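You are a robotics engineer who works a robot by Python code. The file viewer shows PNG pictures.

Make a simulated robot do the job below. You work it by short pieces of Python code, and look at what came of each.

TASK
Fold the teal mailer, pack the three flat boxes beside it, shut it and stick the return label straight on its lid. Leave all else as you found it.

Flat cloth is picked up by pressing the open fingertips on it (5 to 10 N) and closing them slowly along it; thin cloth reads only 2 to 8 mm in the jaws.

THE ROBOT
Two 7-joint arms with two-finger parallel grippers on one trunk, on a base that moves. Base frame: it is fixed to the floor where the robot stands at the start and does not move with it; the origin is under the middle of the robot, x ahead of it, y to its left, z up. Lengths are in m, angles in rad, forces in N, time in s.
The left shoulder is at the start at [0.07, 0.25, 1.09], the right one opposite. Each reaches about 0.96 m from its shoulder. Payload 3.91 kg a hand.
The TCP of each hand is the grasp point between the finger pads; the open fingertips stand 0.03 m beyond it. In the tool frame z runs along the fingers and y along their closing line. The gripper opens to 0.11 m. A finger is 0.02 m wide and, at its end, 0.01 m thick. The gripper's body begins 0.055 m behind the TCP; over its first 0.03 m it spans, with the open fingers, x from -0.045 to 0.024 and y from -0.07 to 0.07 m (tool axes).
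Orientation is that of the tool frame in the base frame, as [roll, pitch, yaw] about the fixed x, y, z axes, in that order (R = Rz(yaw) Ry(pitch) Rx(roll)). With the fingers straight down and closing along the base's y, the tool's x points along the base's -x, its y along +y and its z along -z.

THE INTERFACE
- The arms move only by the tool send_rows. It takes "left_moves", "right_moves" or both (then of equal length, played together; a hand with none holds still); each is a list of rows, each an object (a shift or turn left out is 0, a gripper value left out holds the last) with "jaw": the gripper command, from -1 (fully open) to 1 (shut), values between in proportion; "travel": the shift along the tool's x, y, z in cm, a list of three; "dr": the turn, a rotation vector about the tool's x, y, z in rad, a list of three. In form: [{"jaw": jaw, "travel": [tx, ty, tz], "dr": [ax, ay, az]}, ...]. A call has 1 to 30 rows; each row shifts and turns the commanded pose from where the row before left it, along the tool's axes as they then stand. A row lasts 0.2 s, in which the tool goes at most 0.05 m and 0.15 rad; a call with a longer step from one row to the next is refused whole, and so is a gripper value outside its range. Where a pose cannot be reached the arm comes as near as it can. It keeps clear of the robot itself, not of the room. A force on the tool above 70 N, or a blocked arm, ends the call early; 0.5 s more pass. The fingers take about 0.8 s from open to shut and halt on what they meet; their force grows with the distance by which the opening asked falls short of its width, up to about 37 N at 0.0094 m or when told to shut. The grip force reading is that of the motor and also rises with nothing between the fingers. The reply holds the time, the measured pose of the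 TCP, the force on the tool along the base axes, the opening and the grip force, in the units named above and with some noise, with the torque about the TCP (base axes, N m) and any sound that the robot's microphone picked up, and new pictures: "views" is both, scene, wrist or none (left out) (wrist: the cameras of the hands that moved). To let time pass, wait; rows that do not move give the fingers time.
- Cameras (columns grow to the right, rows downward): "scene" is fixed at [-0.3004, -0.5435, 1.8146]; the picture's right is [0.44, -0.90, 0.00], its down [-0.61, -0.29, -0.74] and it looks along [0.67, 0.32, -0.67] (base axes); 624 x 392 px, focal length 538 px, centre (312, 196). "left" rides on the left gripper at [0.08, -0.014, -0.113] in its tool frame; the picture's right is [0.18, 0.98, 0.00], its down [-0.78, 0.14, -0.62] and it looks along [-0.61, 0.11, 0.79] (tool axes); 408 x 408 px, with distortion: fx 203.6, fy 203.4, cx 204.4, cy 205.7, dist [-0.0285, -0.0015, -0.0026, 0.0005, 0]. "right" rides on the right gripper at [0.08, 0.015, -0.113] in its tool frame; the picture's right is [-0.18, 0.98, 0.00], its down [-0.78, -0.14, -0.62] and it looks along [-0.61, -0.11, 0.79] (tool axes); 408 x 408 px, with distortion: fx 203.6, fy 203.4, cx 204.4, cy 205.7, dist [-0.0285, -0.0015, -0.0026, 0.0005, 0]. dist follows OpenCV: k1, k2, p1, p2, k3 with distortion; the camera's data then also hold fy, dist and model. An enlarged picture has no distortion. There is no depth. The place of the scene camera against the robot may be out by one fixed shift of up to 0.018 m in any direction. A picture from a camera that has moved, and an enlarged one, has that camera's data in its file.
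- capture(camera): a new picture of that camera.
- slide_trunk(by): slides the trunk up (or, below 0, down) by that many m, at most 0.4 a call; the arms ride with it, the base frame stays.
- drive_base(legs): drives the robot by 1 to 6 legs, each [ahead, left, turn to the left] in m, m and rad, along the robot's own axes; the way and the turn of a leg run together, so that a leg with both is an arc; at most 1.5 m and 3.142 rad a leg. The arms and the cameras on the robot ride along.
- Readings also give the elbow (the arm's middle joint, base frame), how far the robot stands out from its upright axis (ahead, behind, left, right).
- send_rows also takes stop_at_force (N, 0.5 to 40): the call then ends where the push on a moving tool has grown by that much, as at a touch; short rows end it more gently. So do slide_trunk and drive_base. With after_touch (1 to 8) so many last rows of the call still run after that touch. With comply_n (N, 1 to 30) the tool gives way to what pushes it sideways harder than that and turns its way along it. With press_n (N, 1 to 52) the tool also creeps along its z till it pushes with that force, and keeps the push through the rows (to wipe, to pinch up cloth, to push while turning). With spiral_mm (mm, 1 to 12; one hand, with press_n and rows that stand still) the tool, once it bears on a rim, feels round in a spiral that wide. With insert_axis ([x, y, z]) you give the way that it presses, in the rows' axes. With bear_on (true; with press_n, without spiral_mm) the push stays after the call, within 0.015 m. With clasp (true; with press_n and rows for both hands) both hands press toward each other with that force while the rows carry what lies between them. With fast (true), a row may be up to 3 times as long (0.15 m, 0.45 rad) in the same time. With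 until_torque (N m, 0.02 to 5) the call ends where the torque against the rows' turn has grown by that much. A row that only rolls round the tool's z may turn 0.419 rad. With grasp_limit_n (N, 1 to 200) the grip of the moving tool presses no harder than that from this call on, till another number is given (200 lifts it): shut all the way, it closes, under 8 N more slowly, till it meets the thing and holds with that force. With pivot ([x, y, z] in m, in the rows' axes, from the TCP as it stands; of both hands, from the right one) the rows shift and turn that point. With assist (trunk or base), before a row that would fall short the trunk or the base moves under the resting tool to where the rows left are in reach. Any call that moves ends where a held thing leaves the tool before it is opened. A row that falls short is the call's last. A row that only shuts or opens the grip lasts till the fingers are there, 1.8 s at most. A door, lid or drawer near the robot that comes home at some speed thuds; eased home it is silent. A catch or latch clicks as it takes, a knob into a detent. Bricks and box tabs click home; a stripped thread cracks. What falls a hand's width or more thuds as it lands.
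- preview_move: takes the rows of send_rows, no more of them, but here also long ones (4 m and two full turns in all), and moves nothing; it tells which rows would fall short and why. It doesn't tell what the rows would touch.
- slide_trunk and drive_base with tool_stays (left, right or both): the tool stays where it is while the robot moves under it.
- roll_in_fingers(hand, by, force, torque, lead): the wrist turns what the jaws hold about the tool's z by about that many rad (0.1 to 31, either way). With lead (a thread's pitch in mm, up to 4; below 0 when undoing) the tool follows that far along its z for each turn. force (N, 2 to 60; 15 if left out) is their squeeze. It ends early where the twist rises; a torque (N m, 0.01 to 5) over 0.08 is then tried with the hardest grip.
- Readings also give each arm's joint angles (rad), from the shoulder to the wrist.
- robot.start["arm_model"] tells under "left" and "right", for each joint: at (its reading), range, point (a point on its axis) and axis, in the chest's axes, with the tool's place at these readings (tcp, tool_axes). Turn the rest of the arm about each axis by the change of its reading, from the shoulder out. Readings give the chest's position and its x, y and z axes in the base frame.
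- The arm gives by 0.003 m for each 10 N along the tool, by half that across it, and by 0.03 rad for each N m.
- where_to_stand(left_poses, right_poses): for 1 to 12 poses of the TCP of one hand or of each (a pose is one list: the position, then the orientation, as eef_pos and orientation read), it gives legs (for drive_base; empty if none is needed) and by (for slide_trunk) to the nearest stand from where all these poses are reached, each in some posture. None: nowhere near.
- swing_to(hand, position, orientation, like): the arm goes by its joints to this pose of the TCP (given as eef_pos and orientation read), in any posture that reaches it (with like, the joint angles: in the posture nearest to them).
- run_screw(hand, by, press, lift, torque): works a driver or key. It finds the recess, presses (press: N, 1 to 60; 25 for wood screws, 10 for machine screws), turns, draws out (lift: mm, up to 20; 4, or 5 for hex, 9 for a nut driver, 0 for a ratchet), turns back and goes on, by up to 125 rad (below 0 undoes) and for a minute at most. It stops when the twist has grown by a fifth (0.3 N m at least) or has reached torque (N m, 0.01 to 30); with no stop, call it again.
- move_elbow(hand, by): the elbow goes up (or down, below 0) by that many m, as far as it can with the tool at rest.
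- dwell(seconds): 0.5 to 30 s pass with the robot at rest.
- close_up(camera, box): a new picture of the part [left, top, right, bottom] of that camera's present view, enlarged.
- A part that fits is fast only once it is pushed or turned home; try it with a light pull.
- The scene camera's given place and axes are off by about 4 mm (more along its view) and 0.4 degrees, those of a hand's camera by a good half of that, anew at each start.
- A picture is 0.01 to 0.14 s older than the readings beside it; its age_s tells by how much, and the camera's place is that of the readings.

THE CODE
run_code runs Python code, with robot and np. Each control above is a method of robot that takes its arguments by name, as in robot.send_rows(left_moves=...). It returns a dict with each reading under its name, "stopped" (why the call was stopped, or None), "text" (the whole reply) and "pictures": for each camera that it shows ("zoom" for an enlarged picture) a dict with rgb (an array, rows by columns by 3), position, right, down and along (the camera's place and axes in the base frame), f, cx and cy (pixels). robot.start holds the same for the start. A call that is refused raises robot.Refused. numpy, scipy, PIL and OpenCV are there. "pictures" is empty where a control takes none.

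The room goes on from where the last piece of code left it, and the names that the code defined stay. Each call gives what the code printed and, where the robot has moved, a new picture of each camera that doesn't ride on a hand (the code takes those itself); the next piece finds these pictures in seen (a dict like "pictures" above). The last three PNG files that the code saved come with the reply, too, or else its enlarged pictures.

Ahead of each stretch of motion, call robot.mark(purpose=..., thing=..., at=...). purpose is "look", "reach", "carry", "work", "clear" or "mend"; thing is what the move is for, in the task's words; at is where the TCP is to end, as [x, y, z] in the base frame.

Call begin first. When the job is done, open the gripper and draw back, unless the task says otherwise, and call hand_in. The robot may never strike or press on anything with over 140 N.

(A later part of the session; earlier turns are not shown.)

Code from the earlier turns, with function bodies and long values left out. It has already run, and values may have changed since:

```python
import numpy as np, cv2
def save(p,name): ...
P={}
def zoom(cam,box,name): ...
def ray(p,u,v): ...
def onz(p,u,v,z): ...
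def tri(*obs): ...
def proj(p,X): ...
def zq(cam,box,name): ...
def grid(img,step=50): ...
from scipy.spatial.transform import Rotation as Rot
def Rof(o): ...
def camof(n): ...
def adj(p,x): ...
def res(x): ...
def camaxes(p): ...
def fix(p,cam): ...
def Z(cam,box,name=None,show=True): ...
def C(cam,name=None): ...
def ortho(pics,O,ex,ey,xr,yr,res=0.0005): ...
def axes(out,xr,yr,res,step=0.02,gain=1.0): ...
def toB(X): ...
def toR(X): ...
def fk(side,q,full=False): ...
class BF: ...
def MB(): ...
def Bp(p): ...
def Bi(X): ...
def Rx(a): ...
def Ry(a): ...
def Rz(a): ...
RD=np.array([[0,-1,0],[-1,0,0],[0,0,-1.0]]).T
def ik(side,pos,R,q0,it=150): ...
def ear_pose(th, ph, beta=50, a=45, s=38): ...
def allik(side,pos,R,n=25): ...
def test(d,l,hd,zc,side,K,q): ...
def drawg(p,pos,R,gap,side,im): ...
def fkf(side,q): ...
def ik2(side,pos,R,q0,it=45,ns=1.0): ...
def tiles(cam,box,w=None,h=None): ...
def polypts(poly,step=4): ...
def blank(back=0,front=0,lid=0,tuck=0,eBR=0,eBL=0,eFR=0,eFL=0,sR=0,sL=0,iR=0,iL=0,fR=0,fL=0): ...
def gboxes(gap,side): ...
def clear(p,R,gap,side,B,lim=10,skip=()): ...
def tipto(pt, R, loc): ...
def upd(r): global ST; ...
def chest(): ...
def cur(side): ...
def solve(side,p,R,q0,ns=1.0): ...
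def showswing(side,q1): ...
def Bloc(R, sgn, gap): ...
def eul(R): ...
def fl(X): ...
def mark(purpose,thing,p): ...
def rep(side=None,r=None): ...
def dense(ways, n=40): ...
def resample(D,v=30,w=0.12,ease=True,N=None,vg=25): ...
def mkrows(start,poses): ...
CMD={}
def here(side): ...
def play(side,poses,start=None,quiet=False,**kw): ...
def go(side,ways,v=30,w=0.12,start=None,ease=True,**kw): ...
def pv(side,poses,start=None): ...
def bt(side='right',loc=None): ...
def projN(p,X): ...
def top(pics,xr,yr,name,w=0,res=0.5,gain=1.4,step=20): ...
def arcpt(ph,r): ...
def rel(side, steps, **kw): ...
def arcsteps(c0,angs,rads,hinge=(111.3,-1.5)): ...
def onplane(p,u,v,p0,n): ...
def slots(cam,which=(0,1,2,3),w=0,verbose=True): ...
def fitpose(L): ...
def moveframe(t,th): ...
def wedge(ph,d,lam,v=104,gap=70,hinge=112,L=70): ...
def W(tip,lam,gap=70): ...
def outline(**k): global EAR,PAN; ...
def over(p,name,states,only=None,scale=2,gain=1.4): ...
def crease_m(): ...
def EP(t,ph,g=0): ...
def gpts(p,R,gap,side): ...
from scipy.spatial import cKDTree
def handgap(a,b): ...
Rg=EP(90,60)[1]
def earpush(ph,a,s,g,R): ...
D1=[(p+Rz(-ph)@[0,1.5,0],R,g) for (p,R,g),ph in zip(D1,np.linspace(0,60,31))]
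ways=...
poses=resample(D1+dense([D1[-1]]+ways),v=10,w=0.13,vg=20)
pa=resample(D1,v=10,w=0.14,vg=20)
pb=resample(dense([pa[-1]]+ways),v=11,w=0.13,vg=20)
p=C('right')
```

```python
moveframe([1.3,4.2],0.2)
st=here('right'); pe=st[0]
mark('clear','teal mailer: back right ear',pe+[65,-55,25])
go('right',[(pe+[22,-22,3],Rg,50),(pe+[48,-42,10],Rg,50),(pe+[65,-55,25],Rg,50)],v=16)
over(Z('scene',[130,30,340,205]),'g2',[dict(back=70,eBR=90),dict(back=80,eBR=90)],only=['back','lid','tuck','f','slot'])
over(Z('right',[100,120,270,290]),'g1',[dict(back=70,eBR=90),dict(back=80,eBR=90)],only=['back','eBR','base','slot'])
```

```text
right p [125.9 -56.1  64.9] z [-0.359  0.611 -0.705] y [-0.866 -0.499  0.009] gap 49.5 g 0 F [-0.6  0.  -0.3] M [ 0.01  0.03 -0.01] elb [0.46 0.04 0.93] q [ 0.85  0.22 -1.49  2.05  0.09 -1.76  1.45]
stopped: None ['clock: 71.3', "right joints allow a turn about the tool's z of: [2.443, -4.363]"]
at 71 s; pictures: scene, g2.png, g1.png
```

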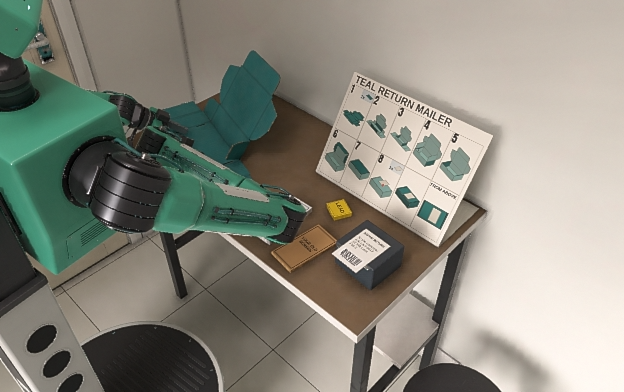

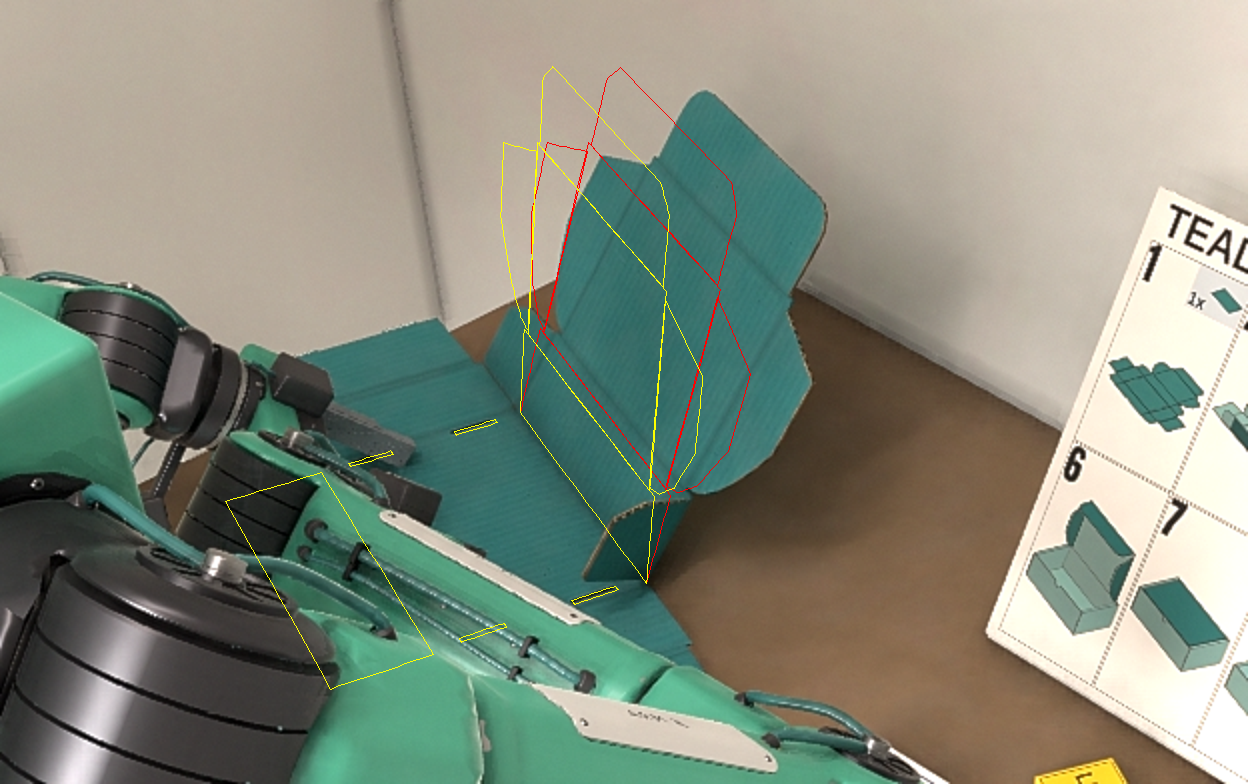

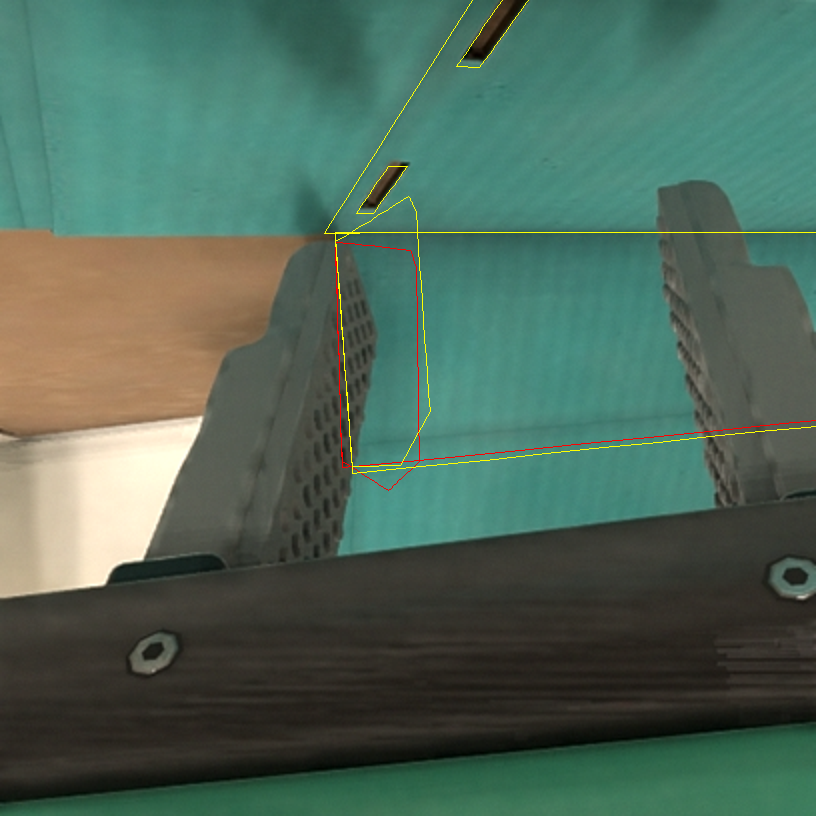

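```python
p=Z('scene',[200,115,270,175]); over(p,'g2',[dict(back=57,eBR=60),dict(back=57,eBR=70),dict(back=57,eBR=80)],only=['back','eBR','slot'])
over(Z('scene',[170,35,310,165]),'g1',[dict(back=58,lid=-4)],only=['back','lid','tuck','f','slot','eBL'])
```

```text
at 71 s; pictures: g2.png, g1.png
```

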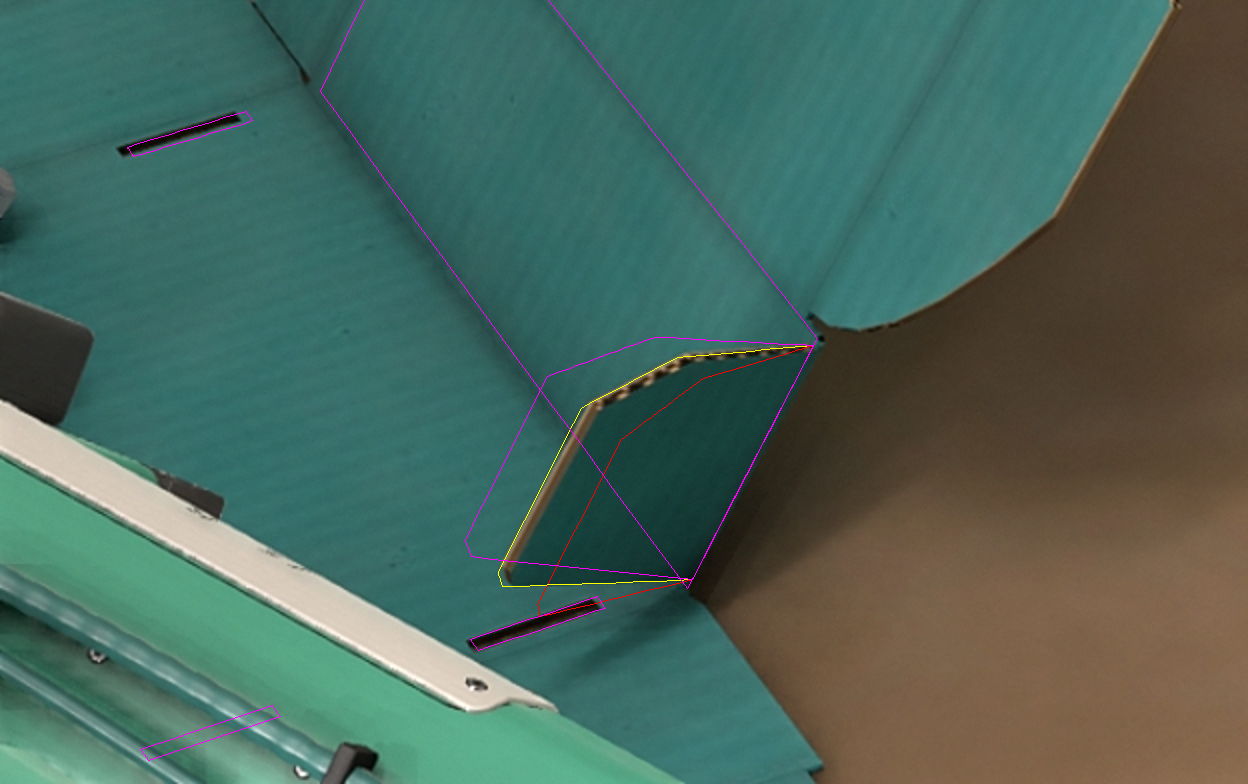

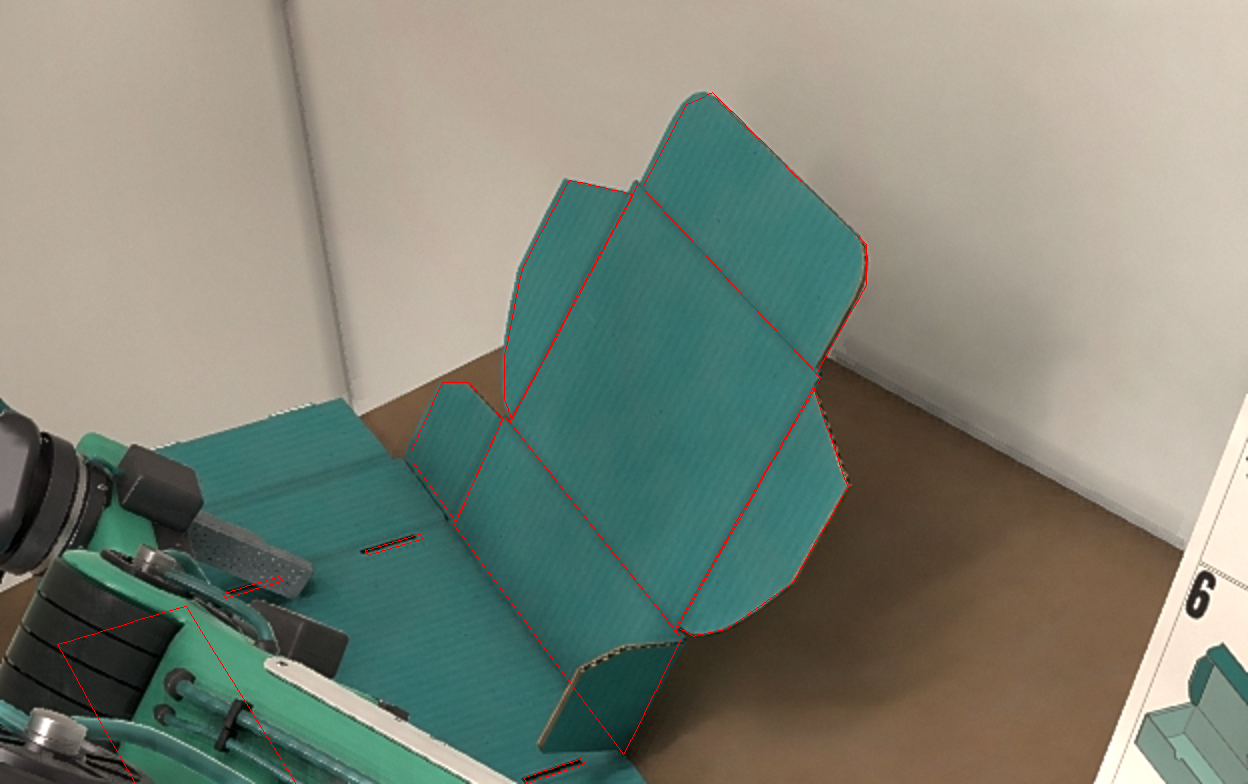

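```python
mark('reach','teal mailer: front wall',[110,-160,65])
r=upd(robot.drive_base(legs=[[-0.11,0.025,0]],tool_stays='left')); rep(); print(r['robot x, y, heading'])
slots('left');slots('right');slots('scene')
```

```text
left p [-60.5 -46.7  26.1] z [ 0.135  0.766 -0.629] y [-0.984  0.176  0.003] gap 59.4 g 0 F [-0.4 -0.9 17.3] M [ 0.22 -0.23 -0.02] elb [0.17 0.9  1.03] q [ 0.92  0.87 -1.33  1.75  0.7  -0.55  0.53]
right p [ 144.7 -164.9   63.6] z [-0.361  0.61  -0.705] y [-0.864 -0.503  0.008] gap 49.5 g 0 F [ 0.1 -0.9 -0.3] M [0.02 0.   0.  ] elb [0.35 0.05 0.93] q [ 0.86  0.22 -1.49  2.05  0.09 -1.76  1.45]
stopped: None ['clock: 74.5']
[0.0468, 0.317, -0.181]
left 3 [-109.9  -33.7] d [-1.2  5.3] [  5.2   33.6  161.48]
right 1 [110.5 -45.1] d [ 1.8 -6.1] [  5.2   31.   147.36]
right 3 [-106.8  -45.8] d [ 1.9 -6.8] [ 4.6  28.2  88.28]
scene 0 [108.5  38.4] d [-0.2 -0.6] [  5.2   30.6  133.48]
scene 1 [109.  -40.7] d [ 0.3 -1.7] [  5.   30.6 142.2]
scene 2 [-110.4   36.7] d [-1.7 -2.3] [  4.4   29.6  109.64]
at 74 s; pictures: scene, 388_zoom.png, 389_zoom.png, 390_zoom.png
```

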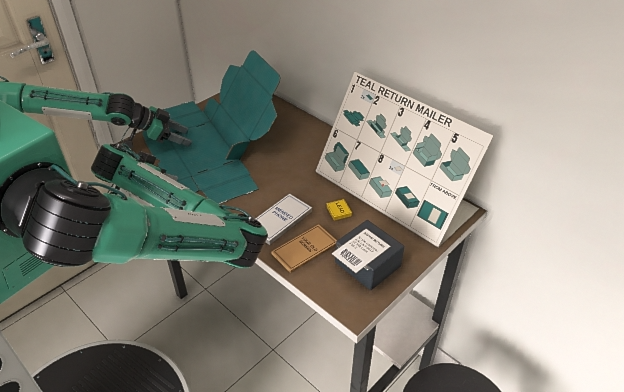

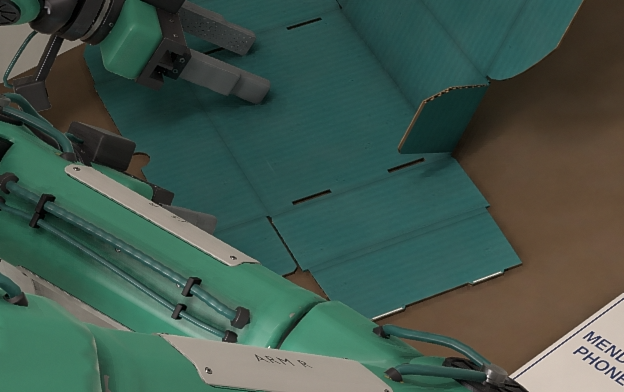

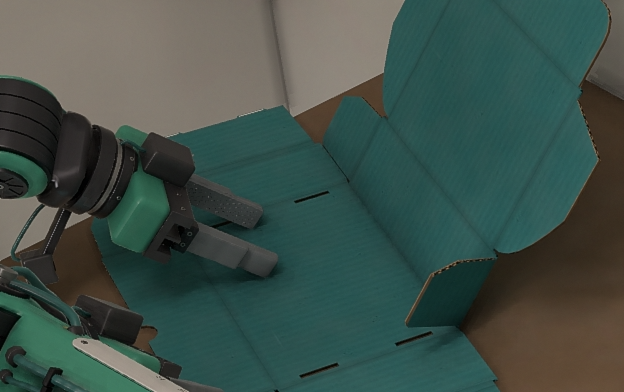

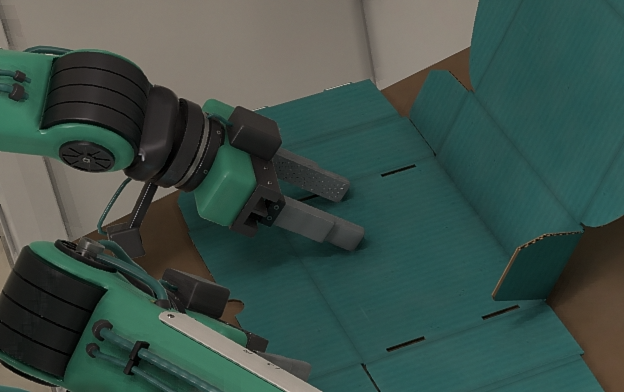

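```python
st=here('left'); tg=st[0]+[30,-67,0]
mark('carry','teal mailer',tg)
poses=resample(dense([st,(tg,st[1],st[2])]),v=9)
poses=[(p,R,None) for p,R,g in poses]
play('left',poses,st,press_n=14,bear_on=True,insert_axis=fl(st[1].T@[0,0,-1]))
T=tiles('scene',[120,90,290,230])
top(T,(-270,330),(-240,120),'o1',res=0.5,gain=1.6)
```

```text
left p [ -30.3 -113.1   26.2] z [ 0.131  0.764 -0.632] y [-0.985  0.172  0.004] gap 59.4 g 0 F [ 0.4 -0.4 13.5] M [ 0.17 -0.2  -0.02] elb [0.12 0.91 1.02] q [ 0.77  0.97 -1.26  1.97  0.52 -0.62  0.67]
stopped: None ['clock: 76.8', "left joints allow a turn about the tool's z of: [5.061, -3.665]"]
at 77 s; pictures: scene, o1.png
```

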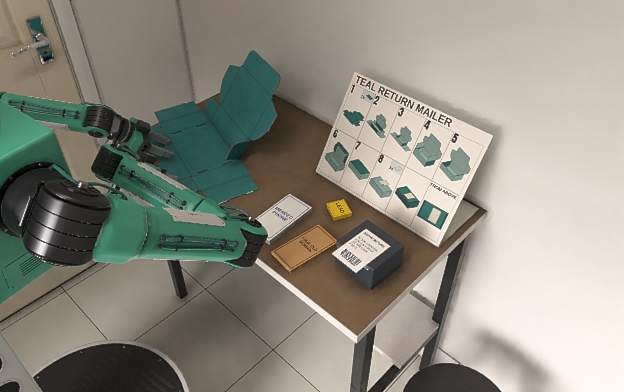

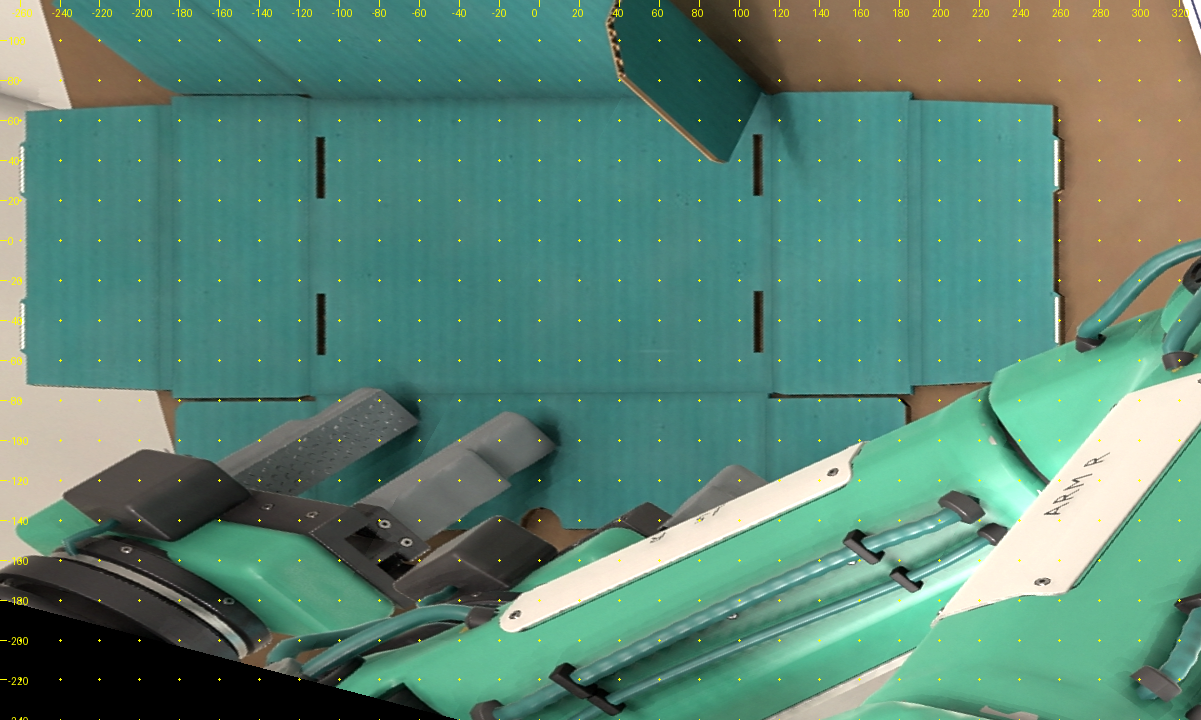

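```python
RHr=Ry(3)@RD
pr_=tipto([55,22,0],RHr,[0,0,30])
st=here('right')
def bez(ways,n=60):
    # smooth curve: Bezier through the end poses with the middle ones as control poses
    P_=[(np.array(w[0],float),Rot.from_matrix(ways[0][1].T@w[1]).as_rotvec(),float(w[2])) for w in ways]; out=[]
    from math import comb
    m=len(P_)-1
    for t in np.linspace(0,1,n):
        b=[comb(m,i)*t**i*(1-t)**(m-i) for i in range(m+1)]
        out.append((sum(k*x[0] for k,x in zip(b,P_)),ways[0][1]@Rot.from_rotvec(sum(k*x[1] for k,x in zip(b,P_))).as_matrix(),sum(k*x[2] for k,x in zip(b,P_))))
    return out
STATE=dict(back=57,lid=-3,eBR=69)
def check(side,poses,state=None,lim=8,other=None,skip=()):
    B=blank(**(state or STATE)); o='left' if side=='right' else 'right'; oh=other or here(o); bad={}
    hg=1e9
    for i,(p,R,g) in enumerate(poses):
        for c in clear(p,R,g,side,B,lim,skip):
            k,v=c.split(); 
            if k not in bad or float(v)<bad[k][0]: bad[k]=(float(v),i)
        if i%2==0 or i==len(poses)-1: hg=min(hg,handgap(oh,(p,R,g)) if side=='right' else handgap((p,R,g),oh))
    print(side,'rows',len(poses),'hands %.0f'%hg,bad)
RHr=RD.copy(); pr_=tipto([52,24,0],RHr,[0,0,30])
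poses=resample(bez([st,(np.array([110,-90,110]),Rz(20)@Rx(20)@RD,40),(pr_+[0,-10,70],RHr,40),(pr_+[0,0,9],RHr,40)]),v=28,w=0.12)
check('right',poses); pv('right',poses)
mark('reach','teal mailer',pr_)
play('right',poses,st)
slots('right')
top([C('right')]+tiles('right',[0,0,408,260]),(-120,200),(-160,120),'o1',res=0.4)
```

```text
right rows 10 hands 54 {}
every row is in reach
right p [53.  23.2 38.7] z [ 0.003 -0.007 -1.   ] y [-1.     0.007 -0.003] gap 40.5 g 0 F [ 0.5 -0.6  0.6] M [ 0.01 -0.02  0.01] elb [0.38 0.18 0.99] q [ 1.02 -0.09 -0.96  0.98  0.74 -1.72  1.26]
stopped: None ['clock: 79.3', "right joints allow a turn about the tool's z of: [1.92, -4.363]"]
right 1 [108.9 -40.1] d [ 0.2 -1.1] [  5.    30.8  144.24]
at 79 s; pictures: scene, o1.png
```

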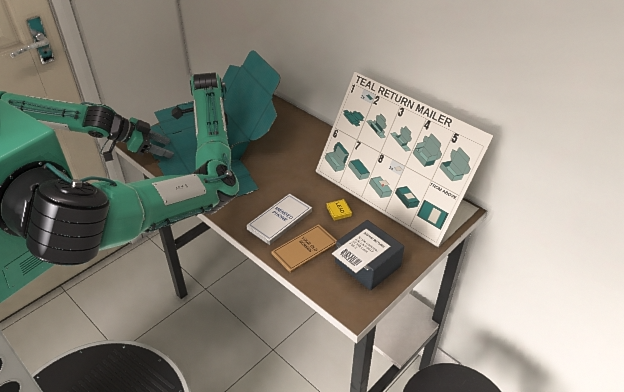

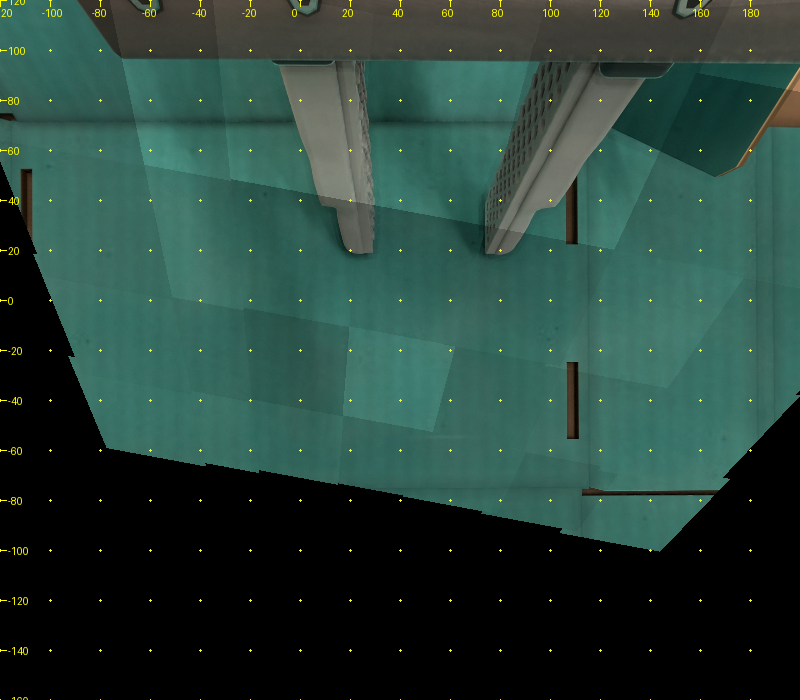

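```python
moveframe([0,-1.5],0.2)
mark('work','teal mailer',pr_)
r=upd(robot.send_rows(right_moves=[{'travel':[0,0,0.4]},{'travel':[0,0,0.2]},{},{},{},{},{}],press_n=22,bear_on=True)); rep('right')
RF=Rz(-90)@RD; UF=-62
def WF(tip,lam,gap=70): R=Rx(lam)@RF; return (tipto(tip,R,Bloc(R,[0,-1,0],gap)),R,gap)
st=here('left')
tgt=WF([UF,-149,7],4)
poses=resample(bez([st,(st[0]+[-10,-5,35],st[1],62),(tgt[0]+[-5,-5,35],Rz(15)@Rx(10)@RF,70),tgt]),v=20,w=0.14)
check('left',poses); pv('left',poses)
mark('reach','teal mailer: front wall',WF([UF,-142,-2.5],4)[0])
play('left',poses,st)
BLF=Bloc(tgt[1],[0,-1,0],70); print(bt('left',BLF))
top([C('left')]+tiles('left',[0,0,408,260]),(-200,20),(-190,0),'o1',res=0.25,step=10)
```

```text
right p [53.2 24.  29.5] z [-0.001  0.003 -1.   ] y [-1.     0.006  0.001] gap 40.5 g 0 F [ 4.6 -0.5 22.1] M [-0.04 -0.14 -0.04] elb [0.38 0.18 0.99] q [ 1.01 -0.1  -0.96  0.96  0.73 -1.7   1.25]
stopped: None ['clock: 80.8', "right joints allow a turn about the tool's z of: [1.92, -4.363]"]
left rows 13 hands 36 {'f-/front': (7.0, 0)}
every row is in reach
left p [ -62.2 -116.5   31.8] z [ 0.005  0.059 -0.998] y [-0.001  0.998  0.059] gap 70.0 g 0 F [0.3 0.3 0.1] M [ 0.01 -0.    0.  ] elb [0.24 0.87 1.12] q [ 1.33  0.77 -1.68  1.7   1.33 -1.27 -1.02]
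stopped: None ['clock: 84.7', "left joints allow a turn about the tool's z of: [1.92, -4.014]"]
[ -62.0464 -149.6727   -0.1758]
at 85 s; pictures: scene, o1.png
```

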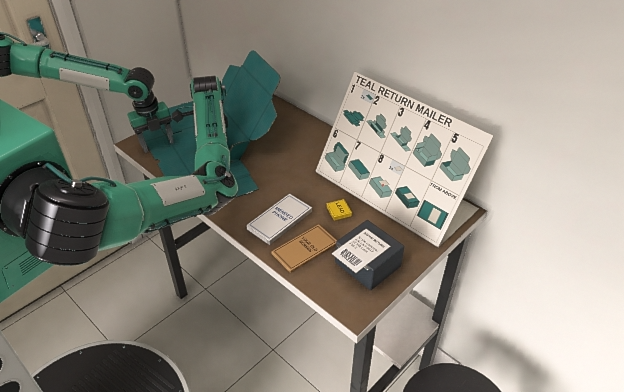

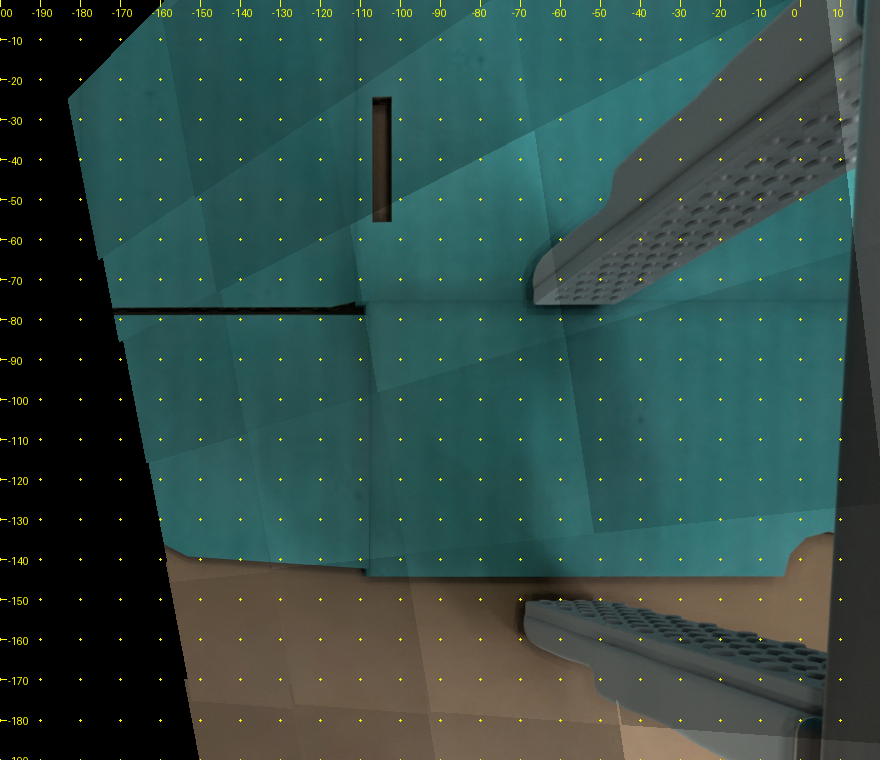

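```python
mark('work','teal mailer: front wall',WF([UF,-128,38],4)[0])
rel('left',[[0,1.5,-2],[0,2.5,-1.0],[0,2.5,-0.3],[0,1.5,0]]); print(bt('left',BLF))
angs=np.radians([0,0,0,0,2,5,9,13,17,22,27,32,37,37])
pts=np.c_[0*angs,68*(1-np.cos(angs)),68*np.sin(angs)]
steps=np.diff(np.vstack([[0,0,0],pts]),axis=0)
R=cur('left')[1]
rel('left',steps,press_n=6,insert_axis=fl(R.T@[0,1,0])); b=bt('left',BLF); print(b,np.hypot(b[1]+75,b[2]))
C('left','l1')
```

```text
left p [ -63.3 -109.6   29.4] z [-0.004  0.052 -0.999] y [-0.001  0.999  0.052] gap 70.6 g 3 F [-0.7 -6.3  2.1] M [-0.24  0.   -0.05] elb [0.25 0.87 1.12] q [ 1.33  0.75 -1.68  1.67  1.34 -1.28 -1.03]
stopped: None ['clock: 85.7', "left joints allow a turn about the tool's z of: [1.92, -4.538]"]
[ -63.4404 -143.0067   -2.3429]
left p [-61.5 -84.8  71.7] z [-0.003  0.062 -0.998] y [-0.001  0.998  0.062] gap 69.7 g 0 F [ 0.1  0.8 -0.9] M [-0.02 -0.01  0.02] elb [0.26 0.86 1.13] q [ 1.39  0.72 -1.63  1.64  1.38 -1.34 -1.05]
stopped: None ['clock: 88.9', "left joints allow a turn about the tool's z of: [1.92, -4.014]"]
[ -61.5821 -117.8603   39.6246] 58.37049571250252
at 89 s; pictures: scene, l1.png
```

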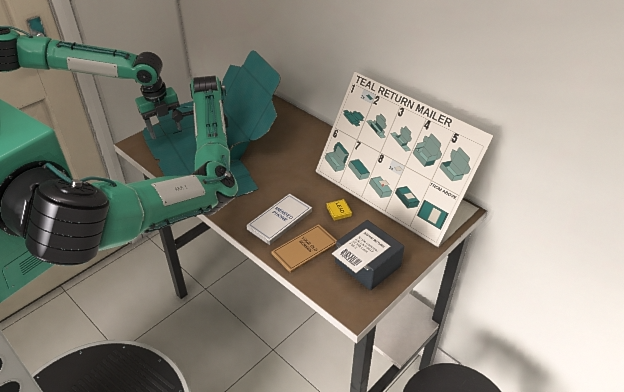

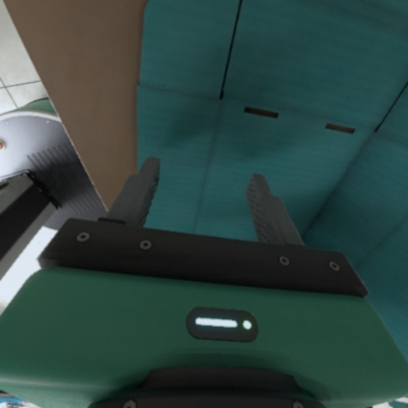

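```python
top([P['l1']]+tiles('left',[0,0,408,260]),(-200,20),(-190,0),'o1',res=0.25,step=10)
print('cam',Bi(P['l1']['position']))
over(Z('scene',[130,125,210,205]),'g1',[dict(front=0),dict(front=10)],only=['front','eF','slot'])
```

```text
cam [-139.1154 -105.6351  183.1263]
at 89 s; pictures: o1.png, g1.png
```

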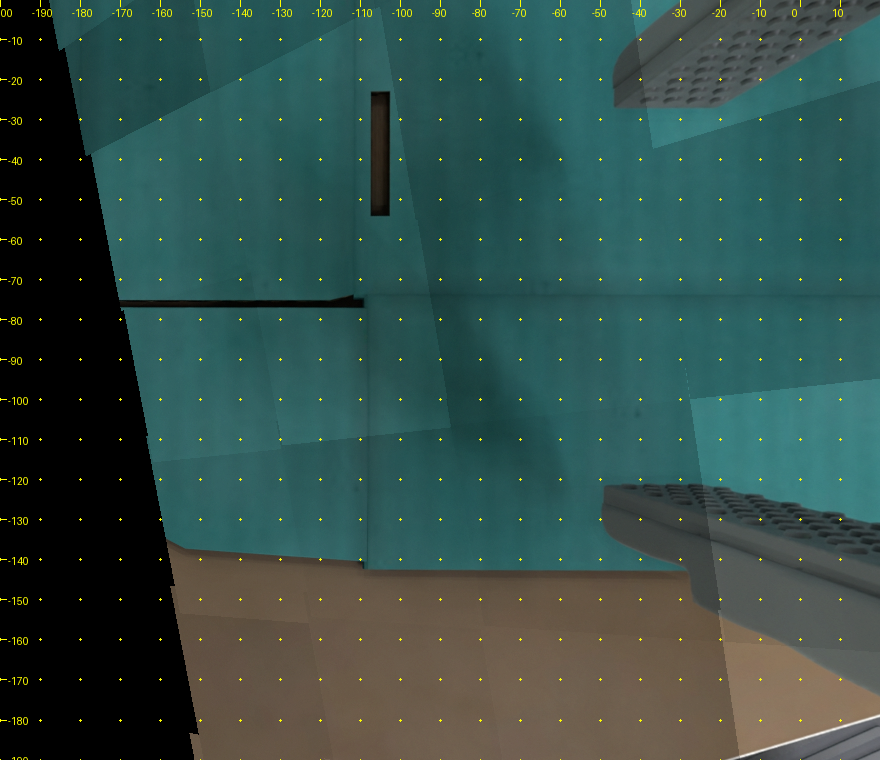

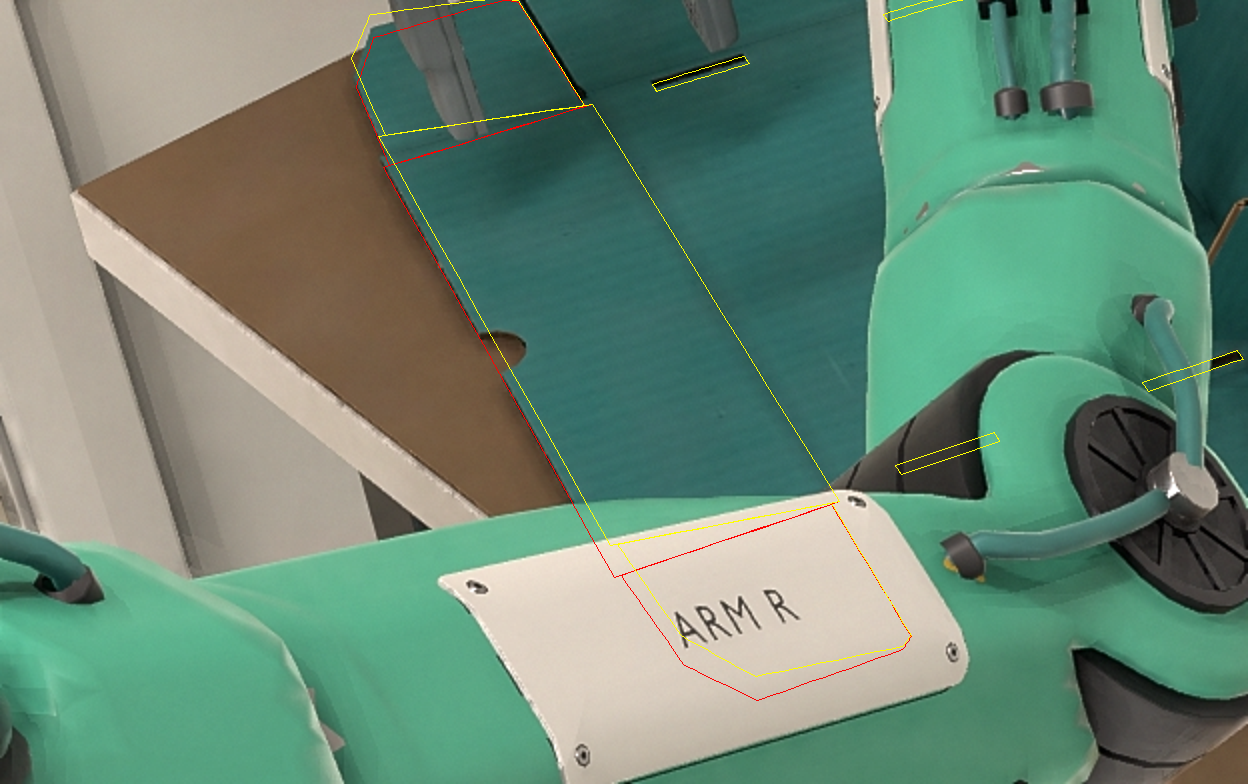

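```python
s0=slots('right')
mark('mend','teal mailer',cur('right')[0]+[5,-82,0])
rel('right',[[0.2,-3,0],[0.3,-5,0],[0.3,-5,0],[0.3,-5,0]],press_n=12,bear_on=True)
s1=slots('left');s1=slots('scene')
top([C('right')]+tiles('right',[0,0,408,260]),(-120,200),(-160,120),'o1',res=0.4)
```

```text
right 1 [110.3 -39.1] d [ 1.6 -0.1] [  5.    31.4  152.64]
right p [52.   8.2 29.2] z [-0.001  0.006 -1.   ] y [-1.     0.008  0.001] gap 40.4 g 0 F [ 1.2  4.  11.3] M [ 0.   -0.07  0.02] elb [0.38 0.17 0.98] q [ 0.98 -0.09 -0.96  1.04  0.72 -1.73  1.29]
stopped: None ['clock: 90.2', "right joints allow a turn about the tool's z of: [1.92, -4.363]"]
left 2 [-104.9   30.9] d [ 3.8 -8.1] [  5.    31.4  148.12]
left 3 [-105.6  -48.4] d [ 3.1 -9.4] [  5.2   31.4  147.52]
scene 3 [-111.3  -49.3] d [ -2.6 -10.3] [  5.    30.   113.44]
at 90 s; pictures: scene, o1.png
```

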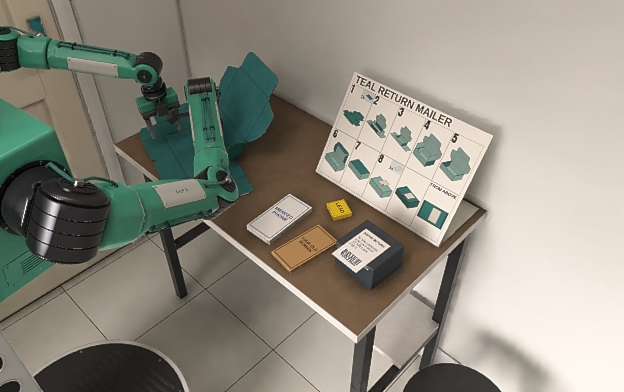

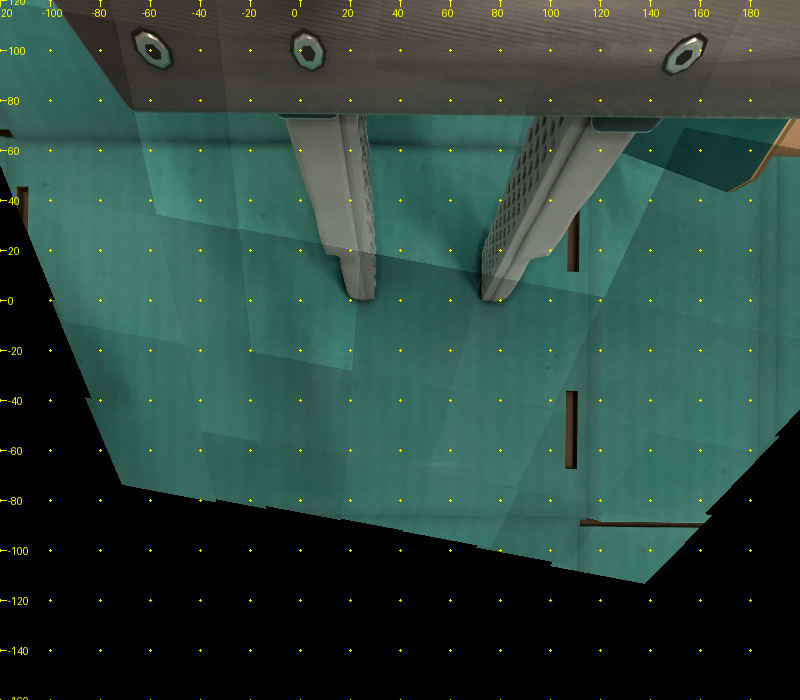

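```python
mark('carry','teal mailer',cur('right')[0]+[4,-74,0])
R=cur('right')[1]; w_=np.array([0.5,1,1,1,1,1,1,1,0.5]); w_/=w_.sum()
rows=[{'travel':fl(R.T@np.array([4,-74,0])*k/10),'dr':fl(R.T@[0,0,np.radians(3)*k])} for k in w_]+[{}]
r=upd(robot.send_rows(right_moves=rows,press_n=12,bear_on=True)); rep('right')
moveframe([2,-82],0)
s0=slots('right');s1=slots('left');s2=slots('scene')
top(tiles('scene',[115,100,290,230]),(-270,300),(-180,120),'o1',res=0.5,gain=1.6)
top([C('left')]+tiles('left',[0,0,408,260]),(-270,30),(-190,100),'o2',res=0.4,step=20)
```

```text
right p [ 59.3 -66.3  29.3] z [-0.002  0.007 -1.   ] y [-0.999 -0.043  0.002] gap 40.5 g 0 F [-0.2  3.5 12.6] M [ 0.02 -0.07  0.04] elb [0.36 0.16 0.95] q [ 0.88 -0.07 -1.    1.28  0.69 -1.82  1.39]
stopped: None ['clock: 92.6', "right joints allow a turn about the tool's z of: [1.745, -4.538]"]
right 1 [107.1 -25.5] d [-1.6 13.5] [  5.8   29.4  139.24]
at 93 s; pictures: scene, o1.png, o2.png
```

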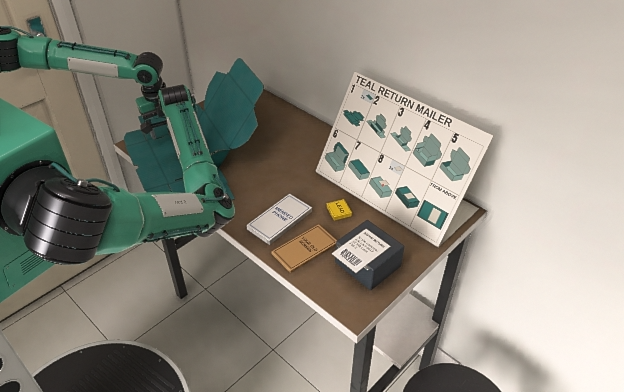

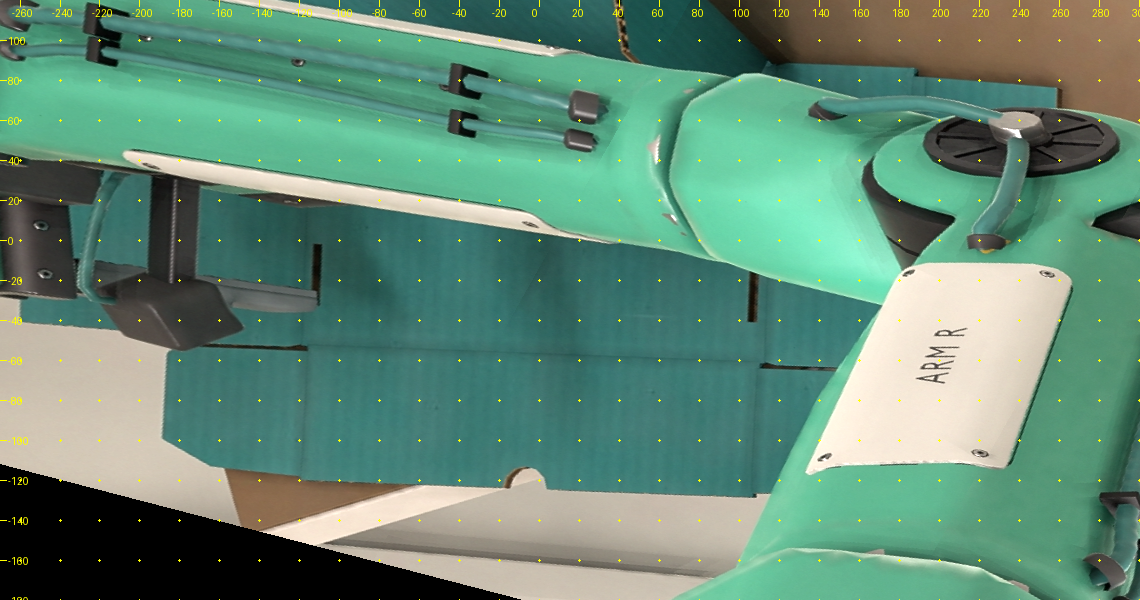

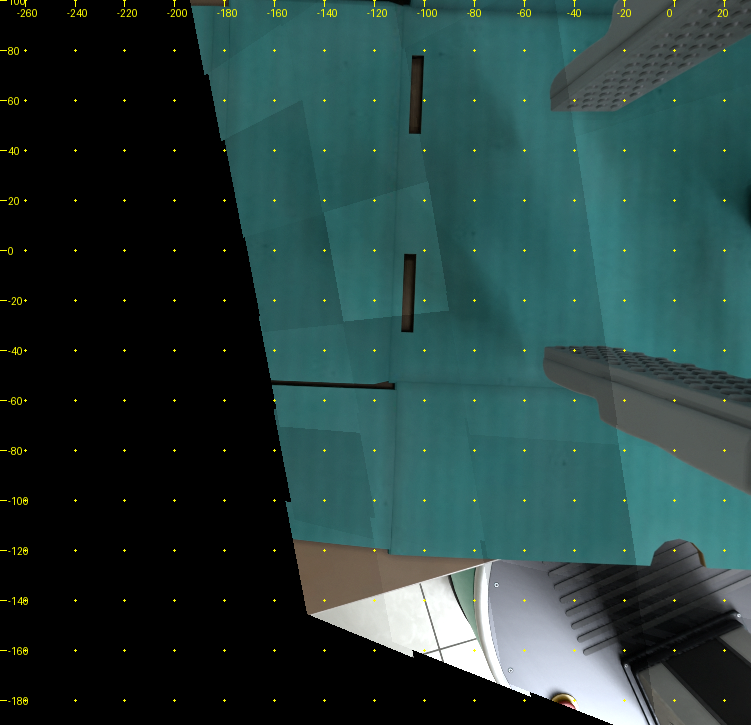

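```python
moveframe([-0.7,17.7],-2.2)
p0,R=cur('right'); print(p0)
mark('carry','teal mailer',[56,14,29])
dv=np.array([56,38,0])-p0; dv[2]=0
rows=[{'travel':fl(R.T@np.array(s)/10)} for s in([0,0,8],dv*0.4+[0,0,2],dv*0.6,[0,0,-6])]
r=upd(robot.send_rows(right_moves=rows)); rep('right')
rows=[{},{},{},{}]+[{'travel':fl(R.T@np.array([0,-k,0])/10)} for k in(3,6,7,7,4)]+[{}]
r=upd(robot.send_rows(right_moves=rows,press_n=14,bear_on=True)); rep('right')
moveframe([0,-20],0)
s0=slots('right');s1=slots('left');s2=slots('scene')
top([C('left')]+tiles('left',[0,0,408,260]),(-200,30),(-190,100),'o2',res=0.4,step=20)
```

```text
[58.0058  0.1889 29.3219]
right p [57.8 38.5 30.1] z [-0.001 -0.001 -1.   ] y [-0.997 -0.079  0.001] gap 40.4 g 0 F [1.  1.3 6.2] M [-0.02 -0.06 -0.02] elb [0.37 0.16 0.96] q [ 0.92 -0.07 -0.97  1.18  0.7  -1.78  1.32]
stopped: None ['clock: 93.8', "right joints allow a turn about the tool's z of: [1.92, -4.538]"]
right p [56.9 12.7 30.9] z [-0.003  0.006 -1.   ] y [-0.997 -0.081  0.003] gap 40.5 g 0 F [-0.7  5.5 14.2] M [ 0.   -0.07 -0.02] elb [0.36 0.17 0.95] q [ 0.89 -0.07 -0.98  1.24  0.69 -1.81  1.36]
stopped: None ['clock: 96.0', "right joints allow a turn about the tool's z of: [1.92, -4.538]"]
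right 1 [106.5 -39.7] d [-2.2 -0.7] [  5.4   31.2  148.72]
left 2 [-105.1   43.5] d [3.6 4.5] [  5.2   31.2  146.44]
left 3 [-106.6  -35.9] d [2.1 3.1] [  5.4  31.4 149.4]
scene 1 [106.7 -39.7] d [-2.  -0.7] [  5.8   30.4  145.28]
at 96 s; pictures: scene, o2.png
```

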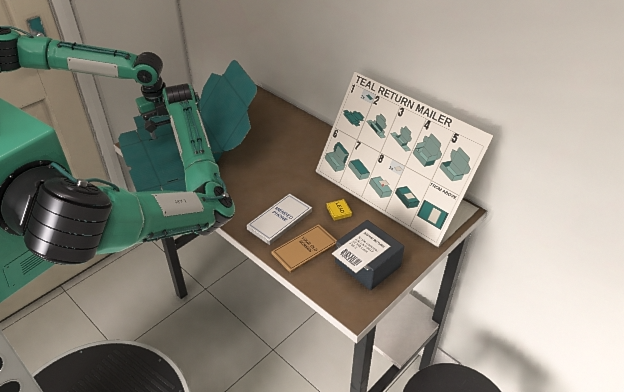

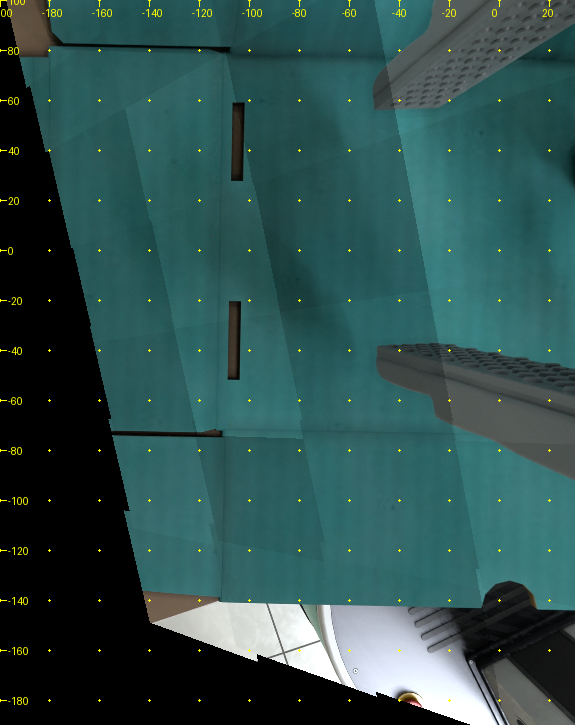

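```python
moveframe([-1.2,1.3],-1.0)
UF=-58; G=44
def fw(th,d,lam,side=0,g=G):
    c,s=np.cos(np.radians(th)),np.sin(np.radians(th)); E=np.array([UF,-74-67.5*c-3*s,67.5*s-3*c])
    R=Ry(-side)@Rx(lam)@RF; return (tipto(E+d*R[:,2],R,Bloc(R,[0,-1,0],g)),R,g)
def fw2(th,s_,lam,side=0,g=G):
    c,s=np.cos(np.radians(th)),np.sin(np.radians(th)); n=np.array([0,-s,-c]); E=np.array([UF,-74-s_*c,s_*s])+3*n
    R=Ry(-side)@Rx(lam)@RF; B_=Bloc(R,[0,-1,0],g); sg=np.sign(B_[1])
    h=max(-n@(R@[x,sg*y,0]) for x in(-9,9) for y in(0,8))
    return (tipto(E+h*n,R,B_),R,g)
st=here('left'); pre=fw(0,15,30); pre=(pre[0]+[0,-17,2],pre[1],G)
A1=bez([st,(np.array([UF,-130,85]),Rx(15)@RF,60),(np.array([UF,-165,60]),Rx(28)@RF,G),pre])
ways=[fw(t,d,30) for t,d in[(0,15),(8,15),(16,15),(24,15),(32,15.5),(40,16.5),(50,18)]]+[fw2(t,49,30,sd) for t,sd in[(62,2),(75,5),(90,8),(105,11),(120,13)]]
pa=resample(A1,v=24,w=0.12); pb=resample(dense([pre]+ways),v=10,w=0.1)
STATE=dict(back=57,lid=-3,eBR=69)
check('left',pa,lim=6)
for w_,t in zip(ways,(0,8,16,24,32,40,50,62,75,90,105,120)): print(t,np.round(w_[0]),clear(*w_,'left',blank(front=t,**STATE),6),'%.0f'%handgap(w_,here('right')))
for t in(135,150,165,176): w_=fw2(t,49,30,14); print(t,np.round(w_[0]),clear(*w_,'left',blank(front=t,**STATE),6),'%.0f'%handgap(w_,here('right')))
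print(len(pa),len(pb)); pv('left',pa+pb)
```

```text
left rows 9 hands 19 {'f-/table': (-16.0, 8)}
0 [ -58. -130.   21.] ['f-/front -1', 'f-/table -18.0', 'F-/table 5.5'] 66
8 [ -58. -130.   30.] ['f-/front -1', 'f-/table -8.6'] 63
16 [ -58. -128.   40.] ['f-/front -0', 'f-/table 0.7'] 61
24 [ -58. -125.   49.] ['f-/front -0'] 59
32 [ -58. -121.   57.] ['f-/front 0'] 57
40 [ -58. -115.   64.] ['f-/front 0'] 54
50 [ -58. -107.   71.] ['f-/front 1'] 51
62 [-59. -96.  79.] ['f-/front 1'] 54
75 [-61. -86.  83.] ['f-/front 2'] 59
90 [-63. -73.  86.] ['f-/front 2'] 57
105 [-65. -61.  85.] ['f-/front 2'] 56
120 [-66. -49.  80.] ['f-/front 3'] 57
135 [-67. -39.  74.] ['f-/front 3'] 59
150 [-67. -30.  65.] ['f-/front 3'] 55
165 [-67. -24.  55.] ['f-/front 3'] 51
176 [-67. -22.  48.] ['f-/base 5', 'f-/front 2'] 49
9 15
every row is in reach
at 96 s; pictures: scene
```

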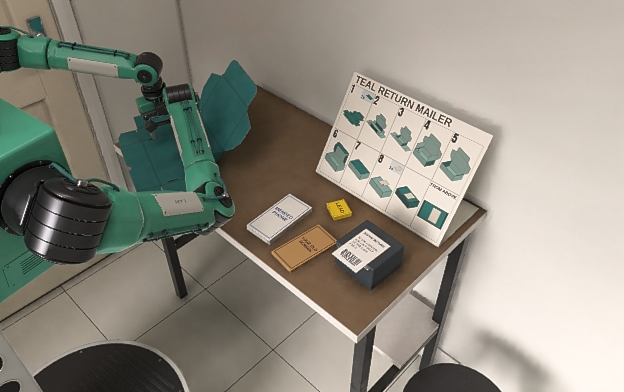

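```python
mark('work','teal mailer',cur('right')[0])
r=upd(robot.send_rows(right_moves=[{}]*4,press_n=28,bear_on=True)); rep('right')
mark('reach','teal mailer: front wall',ways[0][0])
play('left',pa,st)
mark('work','teal mailer: front wall',ways[-1][0])
play('left',pb+[pb[-1]]*2,CMD['left']); rep('right')
over(C('left'),'g1',dict(front=120,**STATE),only=['front','eF','base','slot'])
```

```text
right p [57.5 32.1 30.7] z [-0.002  0.007 -1.   ] y [-0.995 -0.098  0.002] gap 40.5 g 0 F [ 1.8  3.7 29. ] M [ 0.05 -0.21  0.04] elb [0.35 0.17 0.95] q [ 0.89 -0.08 -0.98  1.24  0.68 -1.81  1.36]
stopped: None ['clock: 97.0', "right joints allow a turn about the tool's z of: [1.92, -4.538]"]
left p [ -58.7 -149.1   23.1] z [ 0.003  0.495 -0.869] y [-0.003  0.869  0.495] gap 44.8 g 0 F [ 0.5 -0.5  0.8] M [-0.02  0.01  0.01] elb [0.09 0.95 1.12] q [ 1.14  1.19 -1.69  2.16  0.76 -0.83 -0.8 ]
stopped: None ['clock: 99.4', "left joints allow a turn about the tool's z of: [2.618, -5.236]"]
left p [-67.8 -52.7  79.8] z [ 0.195  0.492 -0.848] y [-0.115  0.87   0.479] gap 44.8 g 2 F [-0.8 -5.   0.7] M [-0.22 -0.01  0.  ] elb [0.15 0.94 1.12] q [ 1.26  1.05 -1.58  1.92  1.29 -0.81 -1.07]
stopped: None ['clock: 102.8', "left joints allow a turn about the tool's z of: [1.92, -4.189]"]
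right p [57.2 32.5 30.7] z [-0.002  0.008 -1.   ] y [-0.996 -0.093  0.002] gap 40.5 g 0 F [ 1.8  4.8 27.9] M [ 0.06 -0.16 -0.23] elb [0.36 0.17 0.95] q [ 0.89 -0.08 -0.98  1.23  0.68 -1.81  1.36]
stopped: None ['clock: 102.8', "left joints allow a turn about the tool's z of: [1.92, -4.189]"]
at 103 s; pictures: scene, g1.png
```

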